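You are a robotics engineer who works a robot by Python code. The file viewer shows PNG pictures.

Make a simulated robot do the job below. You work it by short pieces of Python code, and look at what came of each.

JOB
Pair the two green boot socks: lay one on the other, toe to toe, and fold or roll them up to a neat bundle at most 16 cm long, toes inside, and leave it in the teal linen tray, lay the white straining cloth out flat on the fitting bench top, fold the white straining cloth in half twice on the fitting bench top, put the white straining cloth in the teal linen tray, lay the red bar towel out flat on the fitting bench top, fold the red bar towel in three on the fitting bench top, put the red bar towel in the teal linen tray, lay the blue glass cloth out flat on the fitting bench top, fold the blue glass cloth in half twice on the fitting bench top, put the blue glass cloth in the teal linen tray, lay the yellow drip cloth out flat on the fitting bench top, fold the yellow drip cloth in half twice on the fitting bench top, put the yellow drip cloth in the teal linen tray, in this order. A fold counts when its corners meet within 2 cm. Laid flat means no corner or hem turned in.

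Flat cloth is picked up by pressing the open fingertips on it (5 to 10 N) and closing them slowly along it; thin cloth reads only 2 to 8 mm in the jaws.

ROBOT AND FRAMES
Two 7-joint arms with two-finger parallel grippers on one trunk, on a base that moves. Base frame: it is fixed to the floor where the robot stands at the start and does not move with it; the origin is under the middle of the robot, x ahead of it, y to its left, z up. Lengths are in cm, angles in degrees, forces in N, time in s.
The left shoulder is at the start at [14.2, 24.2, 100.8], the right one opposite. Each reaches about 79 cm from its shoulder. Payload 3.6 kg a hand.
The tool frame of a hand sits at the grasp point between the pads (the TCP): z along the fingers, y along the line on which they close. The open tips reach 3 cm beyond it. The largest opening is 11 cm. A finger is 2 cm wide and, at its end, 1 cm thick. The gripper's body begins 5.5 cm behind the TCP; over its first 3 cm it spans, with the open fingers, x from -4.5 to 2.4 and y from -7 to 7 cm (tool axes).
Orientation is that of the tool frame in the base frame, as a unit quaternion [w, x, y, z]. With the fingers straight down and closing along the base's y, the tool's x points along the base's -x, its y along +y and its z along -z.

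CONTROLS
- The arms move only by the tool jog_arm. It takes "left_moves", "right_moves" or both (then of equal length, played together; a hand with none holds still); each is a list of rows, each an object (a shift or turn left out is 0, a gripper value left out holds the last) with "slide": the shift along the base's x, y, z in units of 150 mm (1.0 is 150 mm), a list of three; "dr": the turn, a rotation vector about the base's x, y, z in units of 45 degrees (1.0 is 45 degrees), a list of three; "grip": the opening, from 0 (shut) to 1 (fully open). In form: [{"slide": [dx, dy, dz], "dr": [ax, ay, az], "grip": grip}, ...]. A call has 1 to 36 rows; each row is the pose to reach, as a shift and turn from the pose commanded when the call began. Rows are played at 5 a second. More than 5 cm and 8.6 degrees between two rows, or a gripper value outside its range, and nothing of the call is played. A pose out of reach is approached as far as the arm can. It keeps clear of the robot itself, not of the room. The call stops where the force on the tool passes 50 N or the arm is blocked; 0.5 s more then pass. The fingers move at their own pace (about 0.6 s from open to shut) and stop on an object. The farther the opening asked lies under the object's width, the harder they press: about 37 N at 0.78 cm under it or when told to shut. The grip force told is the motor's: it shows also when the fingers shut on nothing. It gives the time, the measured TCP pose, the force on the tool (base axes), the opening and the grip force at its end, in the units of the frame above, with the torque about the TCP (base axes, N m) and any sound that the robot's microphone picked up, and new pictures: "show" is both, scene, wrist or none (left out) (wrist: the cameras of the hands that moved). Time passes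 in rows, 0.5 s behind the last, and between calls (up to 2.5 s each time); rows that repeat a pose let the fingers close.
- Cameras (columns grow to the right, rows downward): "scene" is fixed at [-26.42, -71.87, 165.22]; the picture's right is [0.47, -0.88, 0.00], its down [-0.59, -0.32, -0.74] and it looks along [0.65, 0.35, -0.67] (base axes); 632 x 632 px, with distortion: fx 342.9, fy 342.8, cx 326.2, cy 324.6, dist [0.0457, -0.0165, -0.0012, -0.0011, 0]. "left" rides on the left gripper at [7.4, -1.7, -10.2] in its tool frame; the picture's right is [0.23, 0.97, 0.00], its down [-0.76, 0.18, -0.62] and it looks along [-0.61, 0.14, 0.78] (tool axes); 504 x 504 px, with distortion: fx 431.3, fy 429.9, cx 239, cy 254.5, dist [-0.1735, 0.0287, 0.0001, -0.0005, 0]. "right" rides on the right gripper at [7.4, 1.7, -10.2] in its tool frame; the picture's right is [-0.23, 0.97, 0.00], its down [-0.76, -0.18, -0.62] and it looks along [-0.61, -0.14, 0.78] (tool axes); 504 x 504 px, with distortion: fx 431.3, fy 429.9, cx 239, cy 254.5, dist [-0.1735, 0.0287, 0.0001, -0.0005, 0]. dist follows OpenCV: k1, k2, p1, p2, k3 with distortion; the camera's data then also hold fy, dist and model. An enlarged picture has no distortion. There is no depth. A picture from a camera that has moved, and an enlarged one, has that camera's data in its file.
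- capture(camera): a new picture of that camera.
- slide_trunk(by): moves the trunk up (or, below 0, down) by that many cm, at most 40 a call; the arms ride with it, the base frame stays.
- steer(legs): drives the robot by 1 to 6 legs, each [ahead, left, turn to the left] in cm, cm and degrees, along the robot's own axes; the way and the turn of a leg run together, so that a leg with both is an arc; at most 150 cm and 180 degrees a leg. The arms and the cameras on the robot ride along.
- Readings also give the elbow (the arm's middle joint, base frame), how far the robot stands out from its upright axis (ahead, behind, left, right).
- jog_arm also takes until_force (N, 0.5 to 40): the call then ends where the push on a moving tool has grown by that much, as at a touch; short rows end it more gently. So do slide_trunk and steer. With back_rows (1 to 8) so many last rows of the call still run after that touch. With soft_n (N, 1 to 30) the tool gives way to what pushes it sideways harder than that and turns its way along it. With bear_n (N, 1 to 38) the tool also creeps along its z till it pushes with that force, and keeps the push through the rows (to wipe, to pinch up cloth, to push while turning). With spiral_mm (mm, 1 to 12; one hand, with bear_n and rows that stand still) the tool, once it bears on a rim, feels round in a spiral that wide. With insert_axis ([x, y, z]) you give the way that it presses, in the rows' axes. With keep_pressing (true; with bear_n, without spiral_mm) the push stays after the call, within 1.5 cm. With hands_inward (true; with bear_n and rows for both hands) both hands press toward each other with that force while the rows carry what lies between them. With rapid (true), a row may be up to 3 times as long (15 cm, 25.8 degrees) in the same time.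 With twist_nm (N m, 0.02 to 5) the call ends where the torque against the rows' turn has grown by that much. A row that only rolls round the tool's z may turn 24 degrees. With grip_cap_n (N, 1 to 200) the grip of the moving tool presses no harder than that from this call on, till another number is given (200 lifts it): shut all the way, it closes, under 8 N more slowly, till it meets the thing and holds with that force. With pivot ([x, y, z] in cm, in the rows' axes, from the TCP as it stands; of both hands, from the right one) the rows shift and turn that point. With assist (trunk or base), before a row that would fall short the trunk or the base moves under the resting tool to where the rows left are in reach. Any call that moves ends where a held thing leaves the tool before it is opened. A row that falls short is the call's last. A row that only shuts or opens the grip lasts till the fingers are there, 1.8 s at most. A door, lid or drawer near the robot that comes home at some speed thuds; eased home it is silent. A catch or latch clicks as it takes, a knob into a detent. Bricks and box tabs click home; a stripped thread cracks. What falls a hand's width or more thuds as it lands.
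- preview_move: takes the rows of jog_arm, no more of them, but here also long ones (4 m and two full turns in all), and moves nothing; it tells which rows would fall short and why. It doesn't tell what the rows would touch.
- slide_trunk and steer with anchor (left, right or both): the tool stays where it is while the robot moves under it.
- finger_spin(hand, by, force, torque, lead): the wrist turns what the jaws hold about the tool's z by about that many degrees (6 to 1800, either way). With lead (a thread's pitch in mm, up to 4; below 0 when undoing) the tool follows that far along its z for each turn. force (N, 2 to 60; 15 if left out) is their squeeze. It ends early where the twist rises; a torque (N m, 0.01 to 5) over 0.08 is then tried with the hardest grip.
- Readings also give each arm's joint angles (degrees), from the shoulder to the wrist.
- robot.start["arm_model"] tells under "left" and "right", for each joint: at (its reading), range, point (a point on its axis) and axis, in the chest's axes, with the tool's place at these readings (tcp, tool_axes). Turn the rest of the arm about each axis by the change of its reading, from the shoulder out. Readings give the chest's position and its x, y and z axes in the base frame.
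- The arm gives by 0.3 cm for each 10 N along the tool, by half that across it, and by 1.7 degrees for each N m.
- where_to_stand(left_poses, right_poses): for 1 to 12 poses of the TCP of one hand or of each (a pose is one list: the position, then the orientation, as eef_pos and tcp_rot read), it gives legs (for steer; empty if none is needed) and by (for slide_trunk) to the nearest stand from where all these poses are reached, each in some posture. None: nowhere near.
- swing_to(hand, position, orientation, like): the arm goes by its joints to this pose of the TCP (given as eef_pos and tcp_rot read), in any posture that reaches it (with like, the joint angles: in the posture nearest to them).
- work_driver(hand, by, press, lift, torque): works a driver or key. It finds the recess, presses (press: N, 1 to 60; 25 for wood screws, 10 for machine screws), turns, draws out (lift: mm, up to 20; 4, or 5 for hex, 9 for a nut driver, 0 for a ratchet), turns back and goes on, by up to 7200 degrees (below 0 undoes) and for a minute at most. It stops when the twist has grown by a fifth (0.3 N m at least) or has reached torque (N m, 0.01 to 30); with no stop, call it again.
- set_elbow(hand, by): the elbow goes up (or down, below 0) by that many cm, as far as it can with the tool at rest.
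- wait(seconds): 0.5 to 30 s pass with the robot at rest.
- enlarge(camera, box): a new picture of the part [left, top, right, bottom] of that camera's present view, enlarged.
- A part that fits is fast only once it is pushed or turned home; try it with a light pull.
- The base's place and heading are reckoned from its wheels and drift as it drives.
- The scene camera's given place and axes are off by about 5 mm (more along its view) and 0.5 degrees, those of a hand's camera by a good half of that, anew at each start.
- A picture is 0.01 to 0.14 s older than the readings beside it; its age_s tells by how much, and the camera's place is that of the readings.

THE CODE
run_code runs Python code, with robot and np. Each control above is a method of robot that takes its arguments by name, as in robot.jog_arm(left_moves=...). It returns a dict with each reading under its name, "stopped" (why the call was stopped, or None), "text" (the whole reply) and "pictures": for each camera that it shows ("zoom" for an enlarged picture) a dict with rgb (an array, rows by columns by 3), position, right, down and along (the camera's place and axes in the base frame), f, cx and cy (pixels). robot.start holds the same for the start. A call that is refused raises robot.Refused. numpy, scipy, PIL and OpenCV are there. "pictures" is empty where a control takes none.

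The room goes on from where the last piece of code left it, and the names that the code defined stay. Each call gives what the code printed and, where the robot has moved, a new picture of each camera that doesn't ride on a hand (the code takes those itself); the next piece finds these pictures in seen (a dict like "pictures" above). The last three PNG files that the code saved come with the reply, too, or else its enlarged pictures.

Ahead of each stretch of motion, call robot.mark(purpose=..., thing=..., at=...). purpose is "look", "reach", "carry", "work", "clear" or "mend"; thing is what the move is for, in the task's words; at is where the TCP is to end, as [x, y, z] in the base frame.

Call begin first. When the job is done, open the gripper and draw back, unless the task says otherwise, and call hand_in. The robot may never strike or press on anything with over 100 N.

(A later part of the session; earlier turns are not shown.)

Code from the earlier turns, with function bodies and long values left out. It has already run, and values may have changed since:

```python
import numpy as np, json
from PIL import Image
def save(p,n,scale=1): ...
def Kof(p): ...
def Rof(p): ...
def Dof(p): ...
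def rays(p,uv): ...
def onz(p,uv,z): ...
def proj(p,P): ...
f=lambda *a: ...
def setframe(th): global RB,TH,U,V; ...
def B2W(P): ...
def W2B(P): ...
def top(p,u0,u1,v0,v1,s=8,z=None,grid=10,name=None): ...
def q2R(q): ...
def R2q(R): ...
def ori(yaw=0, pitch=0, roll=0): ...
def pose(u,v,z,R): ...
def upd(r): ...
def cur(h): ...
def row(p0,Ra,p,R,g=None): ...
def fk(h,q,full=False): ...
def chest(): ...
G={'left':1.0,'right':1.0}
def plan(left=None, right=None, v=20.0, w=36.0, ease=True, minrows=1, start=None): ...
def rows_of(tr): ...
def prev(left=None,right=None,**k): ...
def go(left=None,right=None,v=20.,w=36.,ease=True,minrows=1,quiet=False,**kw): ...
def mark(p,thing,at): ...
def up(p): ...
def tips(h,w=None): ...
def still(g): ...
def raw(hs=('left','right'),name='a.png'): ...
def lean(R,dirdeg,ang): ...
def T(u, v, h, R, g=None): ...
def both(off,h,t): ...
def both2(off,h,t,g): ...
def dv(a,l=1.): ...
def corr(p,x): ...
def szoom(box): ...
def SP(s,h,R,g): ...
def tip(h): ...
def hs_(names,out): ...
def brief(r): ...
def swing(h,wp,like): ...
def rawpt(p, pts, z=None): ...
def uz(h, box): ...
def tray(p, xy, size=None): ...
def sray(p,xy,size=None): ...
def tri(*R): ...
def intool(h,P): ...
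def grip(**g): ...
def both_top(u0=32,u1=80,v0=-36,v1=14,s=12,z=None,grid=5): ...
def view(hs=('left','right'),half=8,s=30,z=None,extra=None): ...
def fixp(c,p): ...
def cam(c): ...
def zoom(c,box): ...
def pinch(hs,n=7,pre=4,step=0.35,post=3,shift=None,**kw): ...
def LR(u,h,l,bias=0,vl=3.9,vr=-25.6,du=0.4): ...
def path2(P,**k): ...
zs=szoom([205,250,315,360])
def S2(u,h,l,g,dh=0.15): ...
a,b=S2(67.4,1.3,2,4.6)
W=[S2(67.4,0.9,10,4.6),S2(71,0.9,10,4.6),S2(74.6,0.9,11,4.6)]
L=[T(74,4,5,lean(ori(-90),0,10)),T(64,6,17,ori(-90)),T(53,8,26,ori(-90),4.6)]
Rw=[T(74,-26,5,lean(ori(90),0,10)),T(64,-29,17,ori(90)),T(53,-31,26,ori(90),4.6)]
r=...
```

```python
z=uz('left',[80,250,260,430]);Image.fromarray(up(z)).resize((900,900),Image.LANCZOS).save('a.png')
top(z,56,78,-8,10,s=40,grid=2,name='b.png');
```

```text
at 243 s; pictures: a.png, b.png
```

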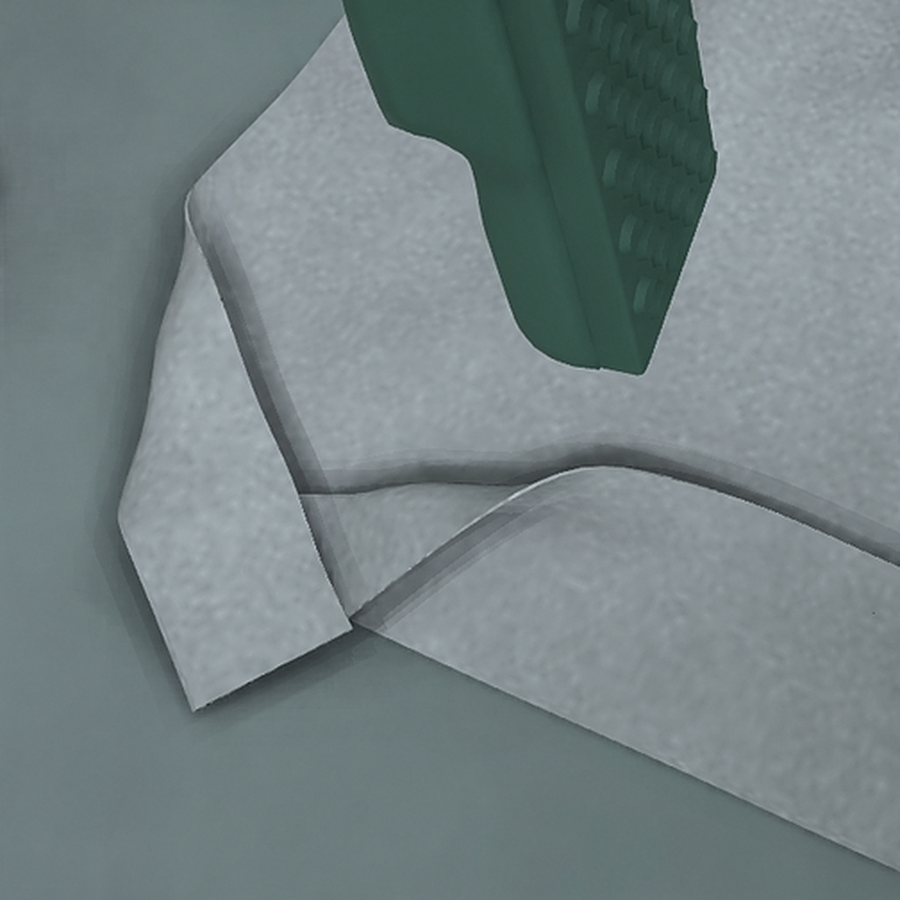

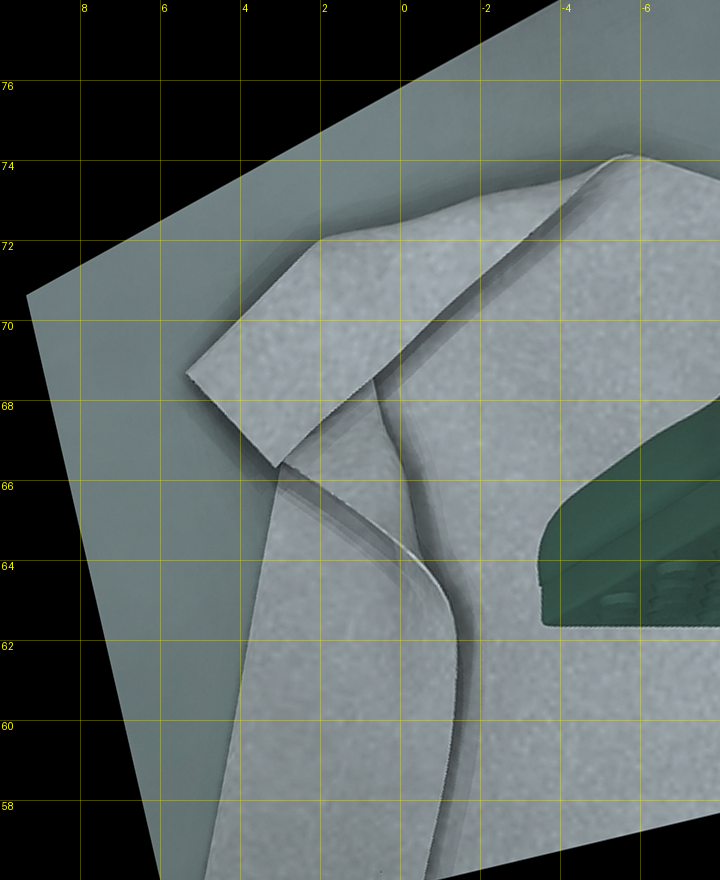

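```python
mark('work','smooth the white straining cloth',T(64.5,-4.2,0.3,ori(-48))[0])
L=[T(61,-1,9,ori(-58),0.5),T(64.3,-4.2,2.5,ori(-48),0.0)];Rw=[T(54,-21,9,ori(90),1.5),T(55,-18.5,0.9,ori(90),1.0)]
if 'every' in prev(L,Rw): r=go(L,Rw,v=18)
r=upd(robot.jog_arm(right_moves=[still(G['right'])]*5,bear_n=5,keep_pressing=True));brief(r)
L=[T(64.5,-4,0.33,ori(-48)),T(67.5,-1.2,0.33,ori(-48)),T(71.5,2.4,0.36,lean(ori(-48),0,2)),T(77.5,7.8,0.66,lean(ori(-48),0,14))]
go(L[:1],None,v=6,minrows=3)
if 'every' in prev(L[1:],None): r=go(L[1:],None,v=6)
mark('work','smooth the white straining cloth',T(58,-4,0.3,ori(-80))[0])
r=go([T(75,9,6,lean(ori(-55),0,10)),T(64,6,12,ori(-80))],None,v=16)
ps=view(('left',),half=16,s=22)
```

```text
9 rows: every row is in reach
l tip=[64.2  -4.18  2.48] F=[-0.3  0.1  0. ] w=0.00 gf=29 q=[86, 9, -84, 69, 106, -107, 46] elb=[ 45.  17. 103.]
r tip=[ 55.09 -18.56   0.43] F=[0.5 0.4 0. ] w=1.03 gf=0 q=[70, 30, -72, 103, 101, -116, 16] elb=[ 40. -47.  97.]
t=245.7 stopped=None chest=[ 15.5  -6.5 112.1] []
l tip=[64.18 -4.19  2.5 ] F=[-0.9 -0.1  0. ] w=0.00 gf=29 q=[86, 9, -84, 69, 106, -107, 46] elb=[ 45.  17. 103.]
r tip=[ 54.95 -18.69  -0.08] F=[-0.6 -1.   7.3] w=1.03 gf=0 q=[70, 30, -73, 102, 100, -115, 15] elb=[ 40. -47.  97.]
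t=246.9 stopped=None chest=[ 15.4  -6.5 112.1] ['left_mean force: [-0.04, -0.2, -0.11]', 'right_mean force: [-0.17, -0.28, 2.09]', 'right_still pressing with: 5']
l tip=[64.68 -4.06  0.41] F=[ 0.4 -0.1 -0.4] w=0.00 gf=29 q=[84, 8, -84, 66, 104, -105, 43] elb=[ 45.  16. 102.]
r tip=[ 54.95 -18.69  -0.08] F=[-0.7  0.1  4.8] w=1.03 gf=0 q=[70, 30, -73, 102, 100, -115, 15] elb=[ 40. -47.  97.]
t=248.0 stopped=None chest=[ 15.5  -6.5 112.1] ['right_still pressing with: 5']
6 rows: every row is in reach
l tip=[77.32  8.02  0.52] F=[ 0.   0.  -0.5] w=0.00 gf=28 q=[85, 13, -78, 48, 88, -88, 13] elb=[ 45.  19. 103.]
r tip=[ 54.95 -18.69  -0.08] F=[-0.6  0.1  6.3] w=1.03 gf=0 q=[70, 30, -73, 102, 100, -115, 15] elb=[ 40. -47.  97.]
t=252.5 stopped=None chest=[ 15.4  -6.5 112.1] ['right_still pressing with: 5']
l tip=[64.15  5.86 12.15] F=[ 0.4  0.7 -1.6] w=0.00 gf=29 q=[96, 26, -80, 85, 122, -119, 18] elb=[ 45.  26. 109.]
r tip=[ 54.95 -18.69  -0.08] F=[-0.9 -0.2  6.3] w=1.03 gf=0 q=[70, 30, -73, 102, 100, -115, 15] elb=[ 40. -47.  97.]
t=255.0 stopped=None chest=[ 15.4  -6.5 112.1] ['right_still pressing with: 5']
at 255 s; pictures: scene, t.png, a.png, b.png
```

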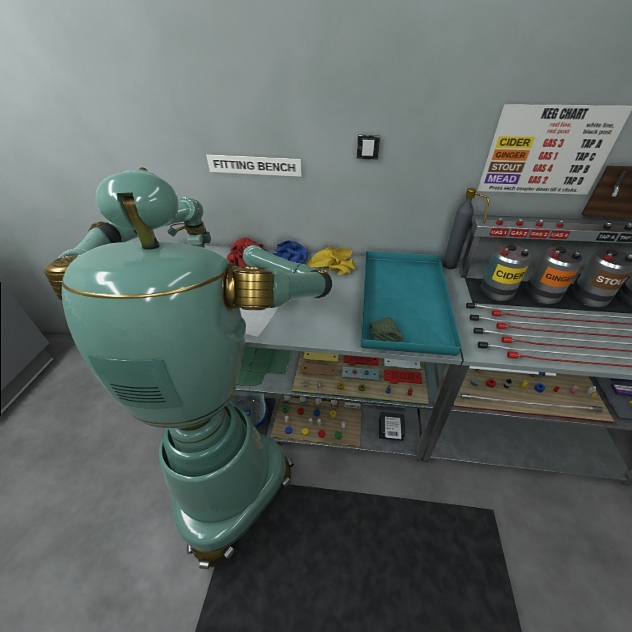

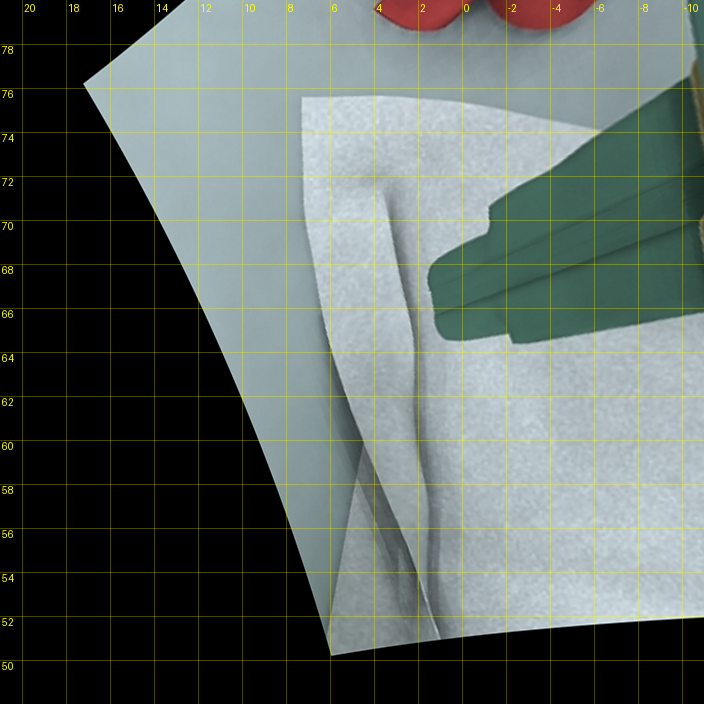

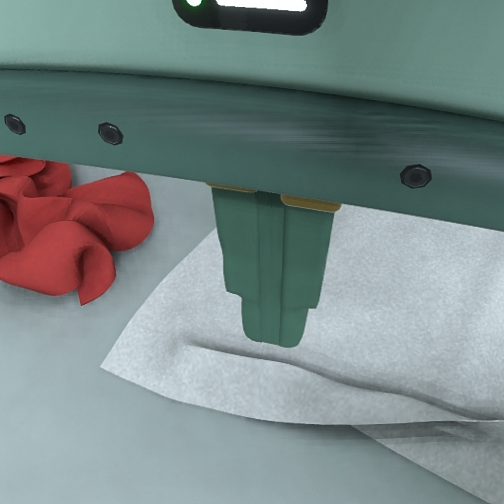

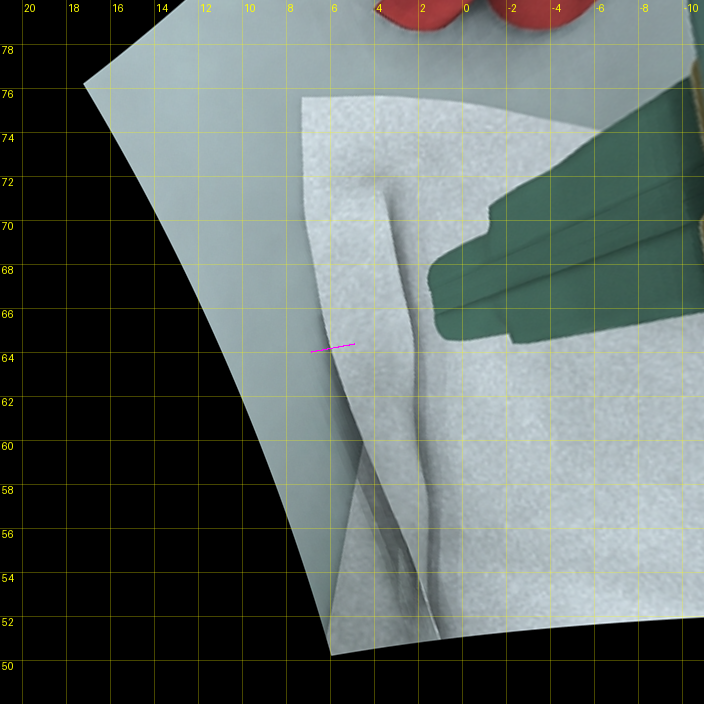

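```python
Rb=ori(-60)
go([T(56,-1.5,4,Rb),T(54.5,-1.8,0.33,Rb)],None,v=12,quiet=True)
L=[T(52,2.5,0.3,Rb),T(47,8,0.3,Rb),T(41,14.5,0.3,Rb)]
if 'every' in prev(L,None): r=go(L,None,v=6)
r=go([T(42,15,6,ori(-68)),T(52,14,20,ori(-90),4.6)],None,v=18)
ps=view(('left',),half=24,s=16)
```

```text
7 rows: every row is in reach
l tip=[41.04 14.66  0.1 ] F=[-1.4 -0.4  0.5] w=0.00 gf=29 q=[78, 59, -93, 138, 94, -103, 53] elb=[ 32.  40. 103.]
r tip=[ 54.94 -18.68  -0.07] F=[-0.7 -0.4  1.9] w=1.03 gf=0 q=[70, 30, -73, 102, 100, -115, 15] elb=[ 40. -47.  97.]
t=261.7 stopped=None chest=[ 15.5  -6.5 112.1] ['right_still pressing with: 5']
l tip=[52.05 13.82 20.  ] F=[-0.8  0.3  1.4] w=4.59 gf=0 q=[109, 49, -83, 119, 141, -124, 24] elb=[ 38.  37. 114.]
r tip=[ 54.95 -18.69  -0.07] F=[-1.  -0.   3.1] w=1.03 gf=0 q=[70, 30, -73, 102, 100, -115, 15] elb=[ 40. -47.  97.]
t=264.5 stopped=None chest=[ 15.5  -6.5 112.1] ['right_still pressing with: 5']
at 265 s; pictures: scene, t.png, a.png, b.png
```

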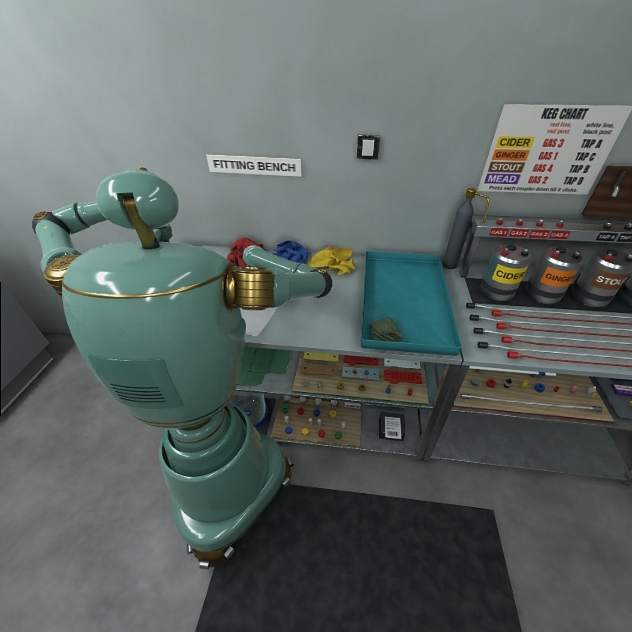

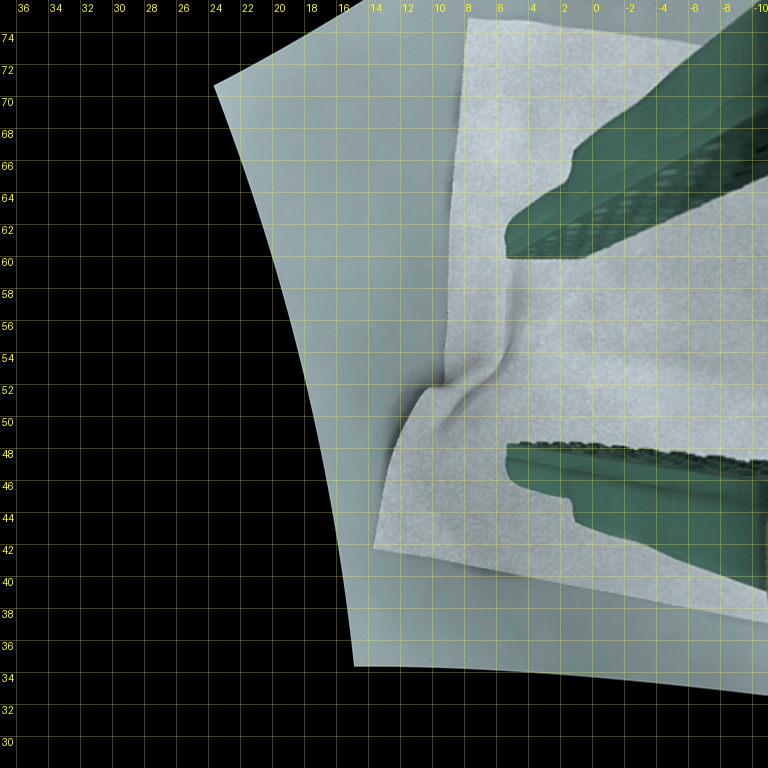

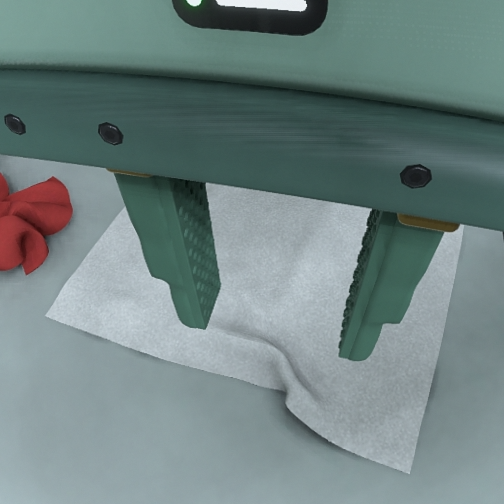

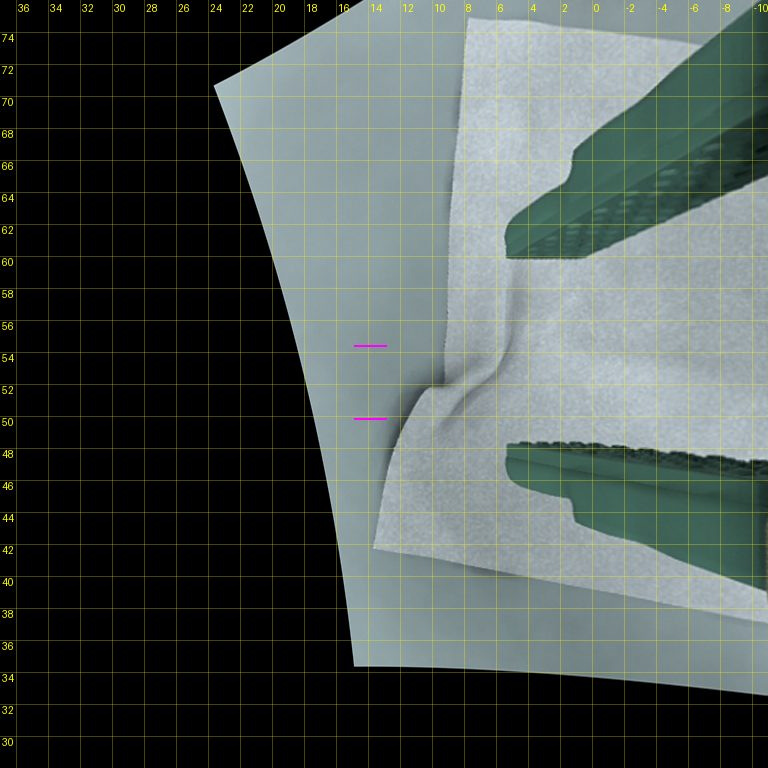

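```python
Rb=ori(-20,12)
mark('work','smooth the white straining cloth',T(74.5,5.6,0.3,Rb)[0])
L=[T(66,7,7,ori(-45,8),2),T(71.3,5,0.9,Rb,1.5)]
if 'every' in prev(L+[T(74.5,5.6,0,Rb)],None):
    go(L,None,v=18,quiet=True)
    r=upd(robot.jog_arm(left_moves=[still(G['left'])]*4,bear_n=4));brief(r);t=tip('left')
    r=go([T(t[0]+3.0,t[1]+0.5,t[2],Rb)],None,v=4,bear_n=4)
    mark('clear','white straining cloth',T(55,12,26,ori(-99))[0])
    L=[T(t[0]+2.8,t[1]+0.5,4,Rb),T(66,9,15,ori(-55),4),T(56,11,26,ori(-95),4.8)];Rw=[T(55,-18.7,4,ori(90)),T(54,-24,15,ori(88),3),T(52,-29,26,ori(85),4.8)]
    r=go(L,Rw,v=18)
ps=both_top(v0=-34,v1=18)
```

```text
12 rows: every row is in reach
l tip=[71.3   5.16  0.4 ] F=[ 0.4 -0.6  0.5] w=1.49 gf=0 q=[84, 22, -82, 70, 93, -89, 54] elb=[ 44.  23. 102.]
r tip=[ 54.95 -18.69  -0.08] F=[-1.1  0.5  5.6] w=1.03 gf=0 q=[70, 30, -73, 102, 100, -114, 15] elb=[ 40. -47.  97.]
t=269.6 stopped=None chest=[ 15.4  -6.5 112.1] ['left_mean force: [0.12, 0.13, -0.2]', 'right_mean force: [-0.22, -0.47, 5.1]', 'right_still pressing with: 5']
l tip=[74.34  5.71  0.15] F=[-0.1 -0.1  2.1] w=1.48 gf=0 q=[85, 17, -81, 57, 93, -87, 46] elb=[ 45.  21. 102.]
r tip=[ 54.95 -18.69  -0.08] F=[-0.4  0.1  5.9] w=1.03 gf=0 q=[70, 30, -73, 102, 100, -114, 15] elb=[ 40. -47.  97.]
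t=271.0 stopped=None chest=[ 15.4  -6.5 112.1] ['right_still pressing with: 5']
l tip=[55.96 11.24 25.98] F=[-0.6  0.9  0. ] w=4.76 gf=0 q=[114, 40, -79, 105, 152, -134, 22] elb=[ 41.  32. 117.]
r tip=[ 51.93 -28.86  25.91] F=[-0.1  0.1 -0.4] w=4.82 gf=0 q=[110, 52, -75, 117, 152, -132, 30] elb=[ 37. -57. 115.]
t=275.3 stopped=None chest=[ 15.5  -6.5 112. ] []
at 275 s; pictures: scene, t2.png, a.png, b.png
```

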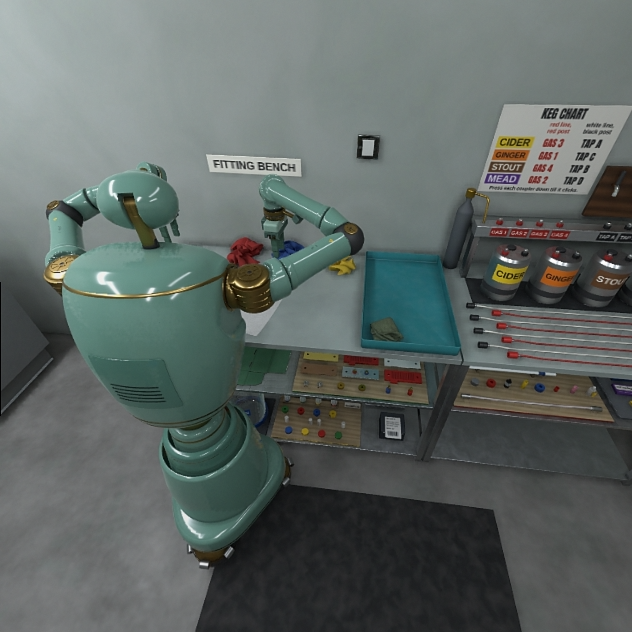

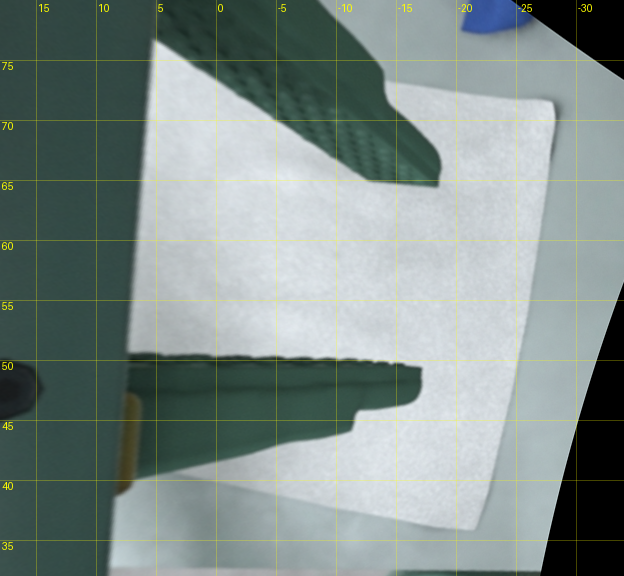

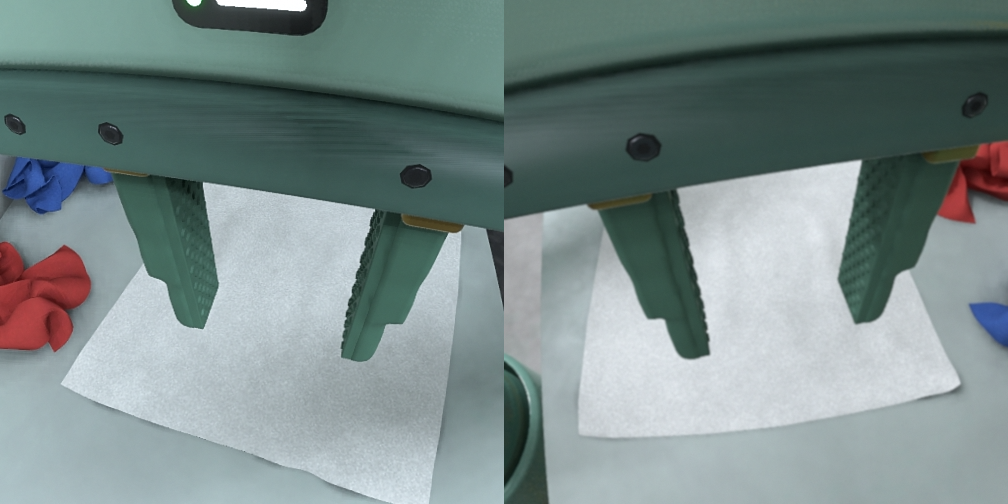

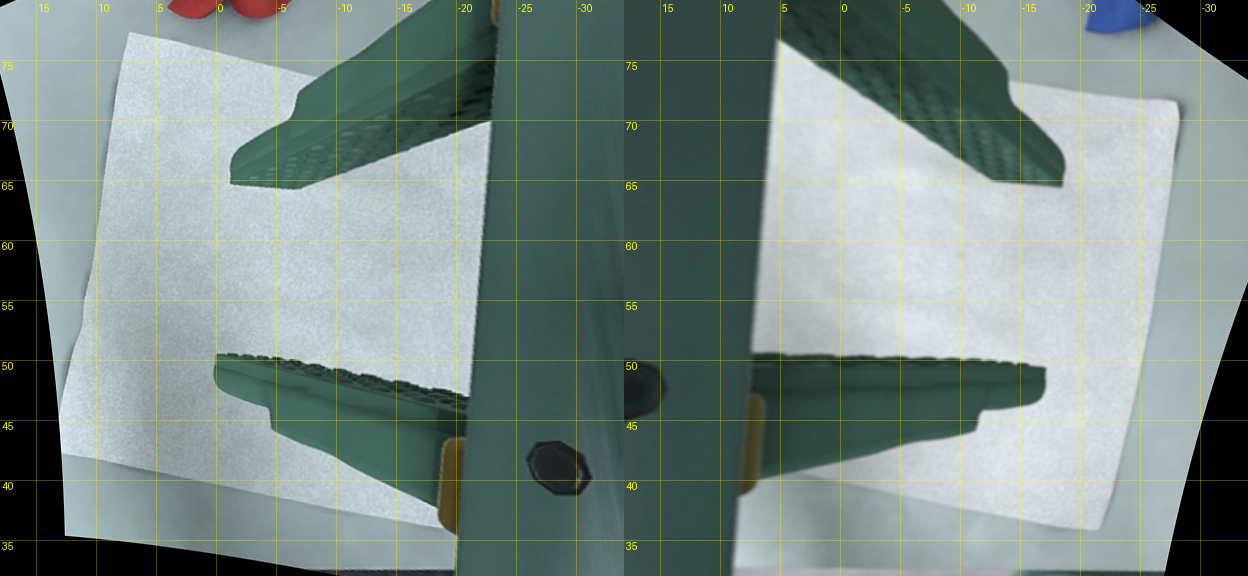

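```python
Image.fromarray(up(uz('right',[384,320,504,440]))).save('c.png')
FL,NL,NR,FR=map(np.array,[(77.3,7.3),(42.3,13.7),(35.8,-21.4),(71.6,-28.1)])
mL,mR=(FL+NL)/2,(FR+NR)/2;e=(mL-mR)/np.linalg.norm(mL-mR);ang=np.degrees(np.arctan2(e[1],e[0]))-90
gL,gR=mL-2.0*e,mR+2.0*e;print(gL,gR,ang)
mark('reach','white straining cloth, middle of the side edges',T(*gR,0.2,ori(90))[0])
r=upd(robot.slide_trunk(by=16,anchor='both'));brief(r)
L=[T(*gL,3,ori(-90+ang),4.8)];Rw=[T(*gR,3,ori(90+ang),4.8)]
if 'every' in prev(L,Rw): r=go(L,Rw,v=18)
ps=view()
```

```text
[59.46  8.53] [ 54.04 -22.78] -9.817783191342798
l tip=[55.97 11.2  25.98] F=[1.4 0.5 0.6] w=4.76 gf=0 q=[79, 36, -74, 98, 120, -123, 6] elb=[ 37.  31. 121.]
r tip=[ 51.91 -28.89  25.88] F=[-1.3 -0.6  0.1] w=4.82 gf=0 q=[73, 48, -70, 109, 118, -119, 13] elb=[ 32. -55. 120.]
t=278.2 stopped=None chest=[ 10.6  -6.1 128. ] []
7 rows: every row is in reach
l tip=[59.52  8.77  3.16] F=[-0.7 -0.6  0.9] w=4.76 gf=0 q=[57, 19, -71, 62, 83, -94, -31] elb=[ 35.  23. 109.]
r tip=[ 54.32 -22.9    3.05] F=[ 0.9 -0.   0.3] w=4.82 gf=0 q=[52, 26, -73, 77, 82, -92, -4] elb=[ 33. -45. 108.]
t=281.0 stopped=None chest=[ 10.6  -6.1 128. ] []
at 281 s; pictures: scene, t.png, a.png, b.png
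```

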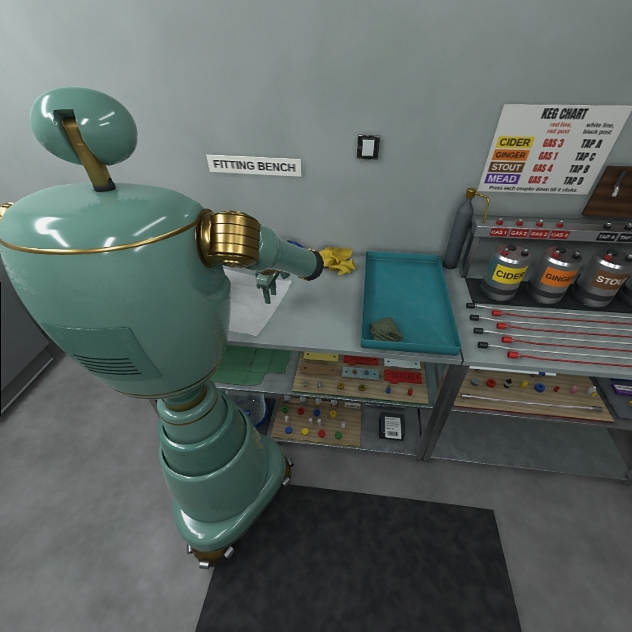

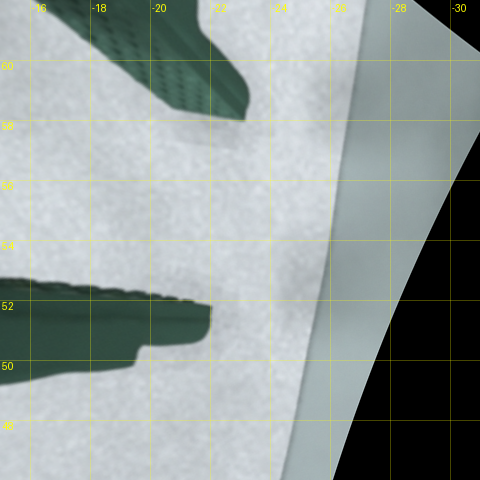

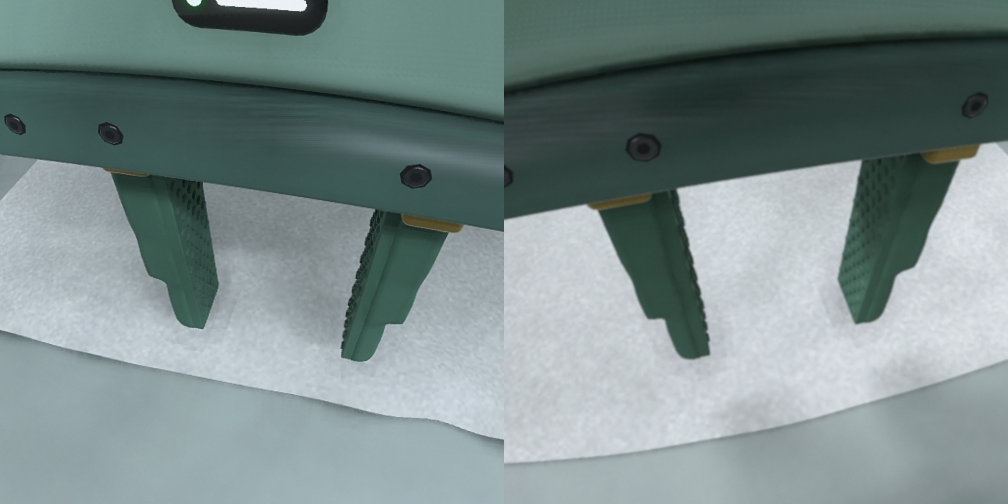

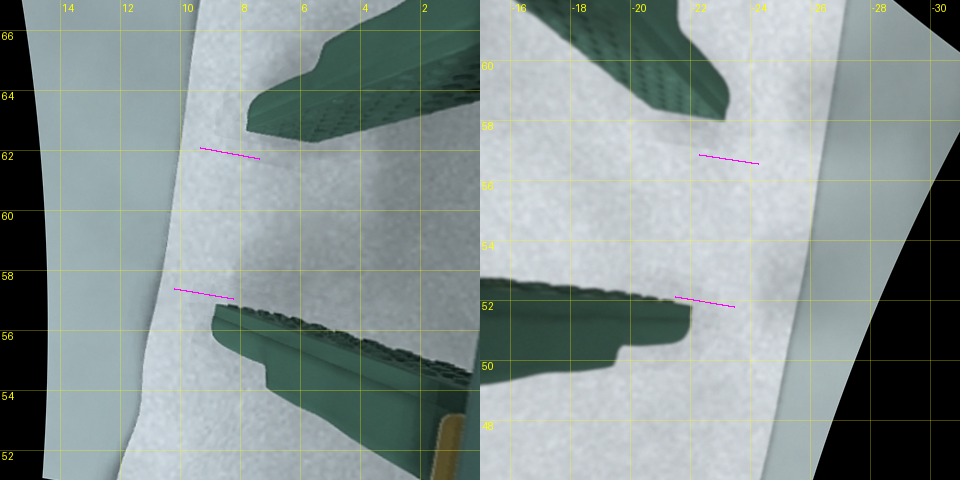

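```python
gL=np.array([59.25,8.45]);gR=np.array([53.9,-23.7])
go([T(*gL,0.55,ori(-90+ang))],[T(*gR,0.55,ori(90+ang))],v=6,minrows=3)
mark('work','fold the white straining cloth in half',T(55,-24,1,ori(90))[0])
r=pinch(('left','right'),pre=5,step=0.42)
if r['stopped']: r=upd(robot.jog_arm(left_moves=[still(0)]*3,right_moves=[still(0)]*3,bear_n=5));brief(r)
ps=raw()
```

```text
l tip=[59.15  8.32  0.69] F=[0.8 0.2 0. ] w=4.76 gf=0 q=[55, 17, -71, 58, 79, -89, -33] elb=[ 35.  21. 109.]
r tip=[ 53.75 -23.55   0.57] F=[-0.1 -0.5  0.2] w=4.82 gf=0 q=[50, 26, -73, 75, 78, -88, -6] elb=[ 32. -45. 108.]
t=282.3 stopped=None chest=[ 10.6  -6.1 128. ] []
l tip=[59.24  8.26  0.15] F=[ 2.2 -1.2  7. ] w=0.24 gf=9 q=[55, 16, -71, 56, 78, -88, -35] elb=[ 35.  21. 108.]
r tip=[ 53.76 -23.79   0.03] F=[0.4 1.  8.4] w=0.22 gf=14 q=[50, 26, -73, 74, 78, -87, -8] elb=[ 32. -45. 107.]
t=291.5 stopped=None chest=[ 10.7  -6.1 127.9] ['left_mean force: [0.78, -0.35, 7.16]', 'right_mean force: [-0.34, 0.69, 6.79]']
at 292 s; pictures: scene, a.png
```

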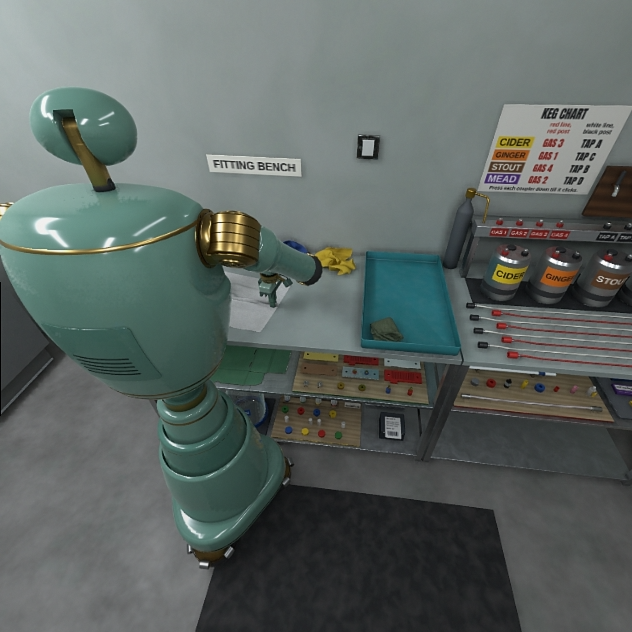

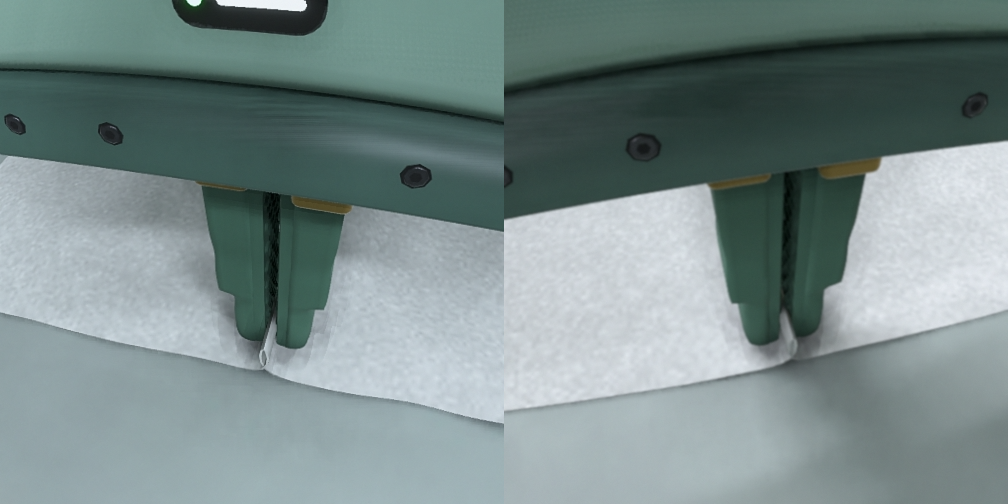

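```python
def pair(cu,cv,h,a,l=0,sp=32.6,g=None,dh=0):
    # hands at both ends of a crease centred at (cu,cv), turned by a; l>0: fingers lean toward the crease's normal (a)
    e=dv(90+a,sp/2)
    return T(cu+e[0],cv+e[1],h,lean(ori(-90+a),a,l),g),T(cu-e[0],cv-e[1],h+dh,lean(ori(90+a),a,l),g)
def split(W): return [a for a,b in W],[b for a,b in W]
L,Rw=split([pair(56.5,-7.75,7,ang),pair(55.5,-8,16,ang),pair(47,-9,20,-2)])
if 'every' in prev(L,Rw): r=go(L,Rw,v=11)
ps=raw();zs=szoom([205,240,305,340]);save(zs,'c.png',1.3)
```

```text
8 rows: every row is in reach
l tip=[47.47  7.36 19.66] F=[ 0.6  0.4 -0.6] w=0.24 gf=7 q=[69, 37, -77, 114, 109, -119, 22] elb=[ 35.  31. 117.]
r tip=[ 46.35 -25.32  19.71] F=[ 0.7  0.1 -0.5] w=0.22 gf=15 q=[64, 46, -73, 119, 106, -114, 18] elb=[ 31. -54. 116.]
t=295.5 stopped=None chest=[ 10.6  -6.  128. ] []
at 296 s; pictures: scene, a.png, c.png
```

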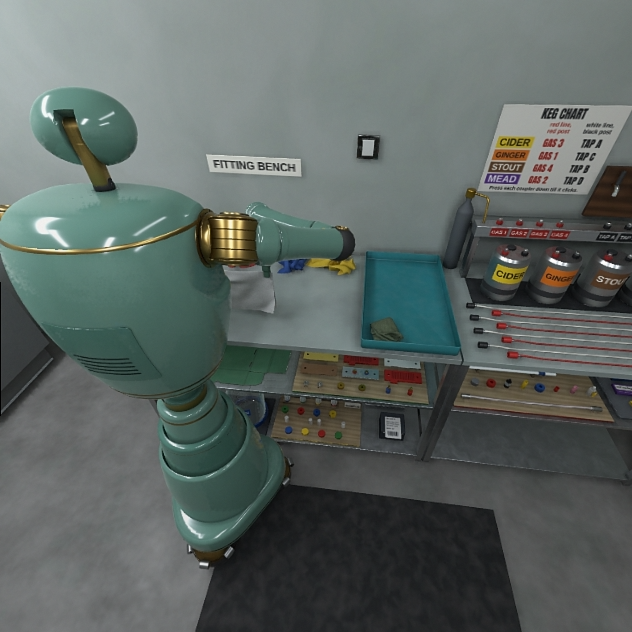

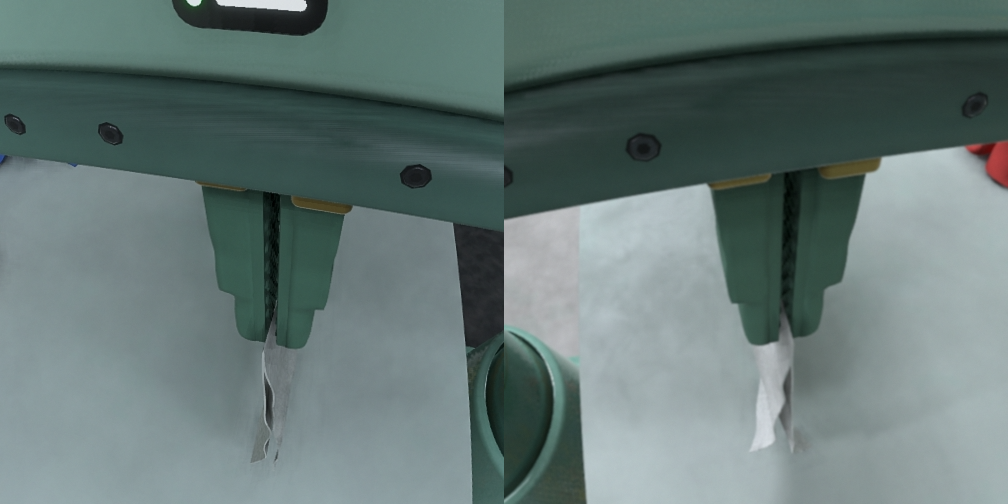

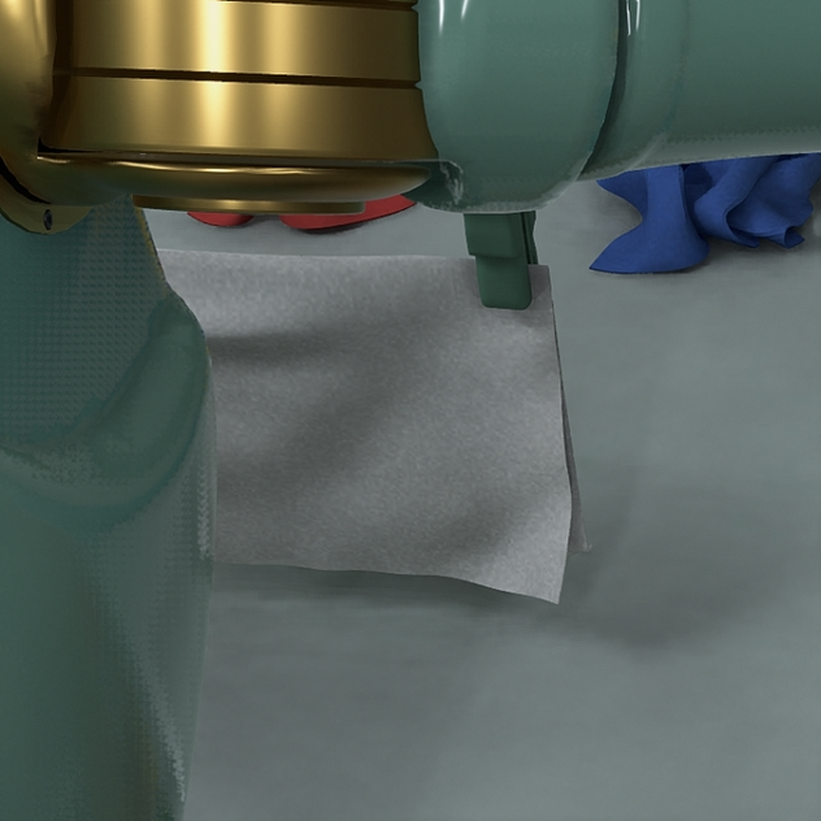

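```python
L,Rw=split([pair(34,-9,19.5,0,-4),pair(29.8,-9,17,0,-8),pair(29.8,-9,11.5,0,-10),pair(36,-9,8,0,-14),pair(45,-9,4,0,-18),pair(53.5,-9,1.0,0,-18)])
if 'every' in prev(L,Rw): r=go(L,Rw,v=11)
ps=raw();zs=szoom([205,270,305,370]);save(zs,'c.png',1.3)
```

```text
14 rows: every row is in reach
l tip=[53.71  7.19  0.88] F=[ 0.6 -0.4 -0.2] w=0.24 gf=8 q=[58, 12, -76, 48, 100, -103, -23] elb=[ 36.  18. 110.]
r tip=[ 53.31 -25.     0.84] F=[ 0.1  0.6 -0.5] w=0.22 gf=14 q=[56, 17, -72, 50, 100, -101, -28] elb=[ 35. -40. 109.]
t=301.8 stopped=None chest=[ 10.7  -6.1 128. ] []
at 302 s; pictures: scene, a.png, c.png
```

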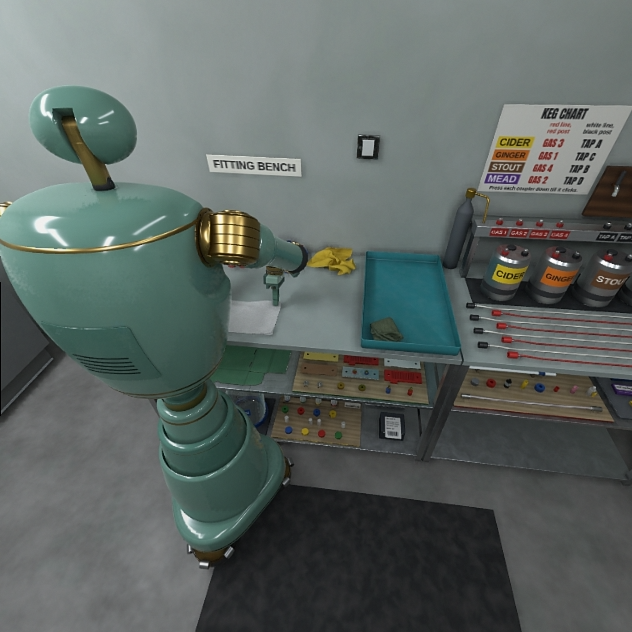

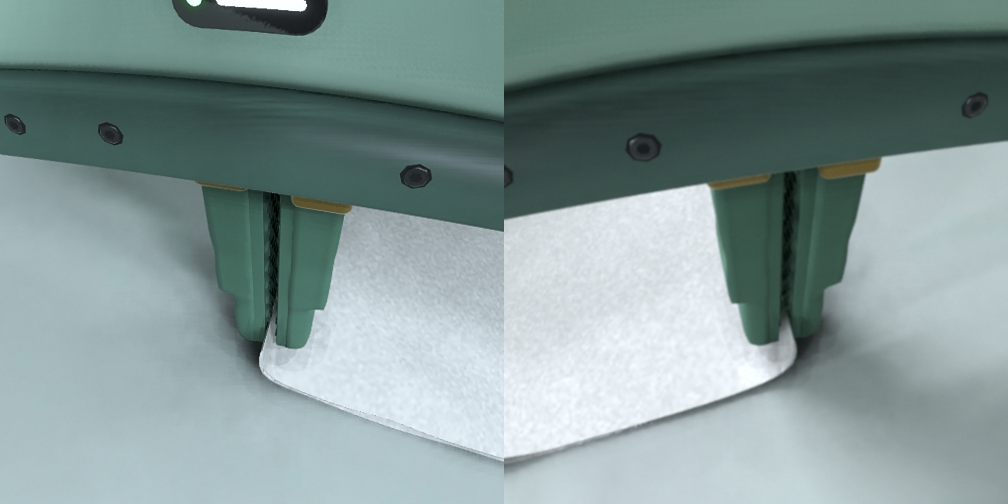

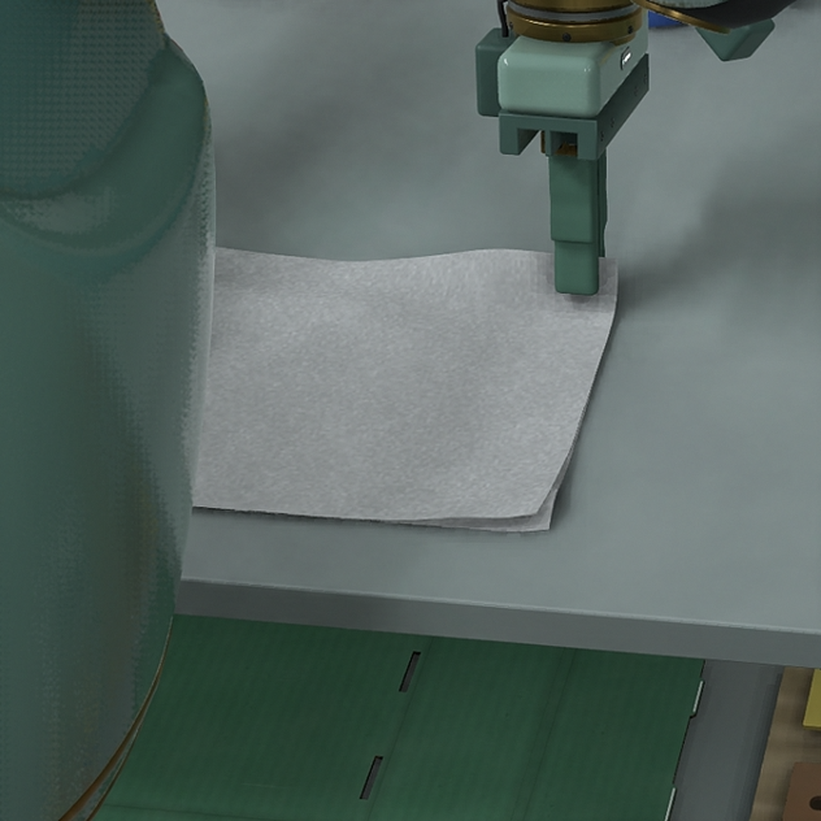

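```python
mark('clear','white straining cloth',T(46,-23,20,ori(90))[0])
L,Rw=split([pair(54.8,-9,1.25,0,-10,g=3.2)]);go(L,Rw,minrows=4,quiet=True)
L,Rw=split([pair(56.5,-9,1.6,0,-4,g=3.4),pair(56,-9,7,0,0,g=4)])
L.append(T(46,6,20,ori(-85),4.8));Rw.append(T(46,-24,20,ori(92),4.8))
if 'every' in prev(L,Rw): r=go(L,Rw,v=14)
ps=both_top(u0=32,u1=62,v0=-31,v1=13,s=15,grid=2)
zs=szoom([205,270,305,370]);save(zs,'c.png',1.3)
```

```text
8 rows: every row is in reach
l tip=[46.17  6.04 20.19] F=[ 0.4  0.1 -0.5] w=4.82 gf=0 q=[74, 36, -83, 116, 110, -116, 32] elb=[ 36.  30. 118.]
r tip=[ 45.99 -24.25  20.15] F=[ 0.1 -0.4  0.4] w=4.79 gf=0 q=[68, 45, -77, 119, 106, -112, 16] elb=[ 32. -53. 117.]
t=306.6 stopped=None chest=[ 10.7  -6.1 128. ] []
at 307 s; pictures: scene, a.png, b.png, c.png
```

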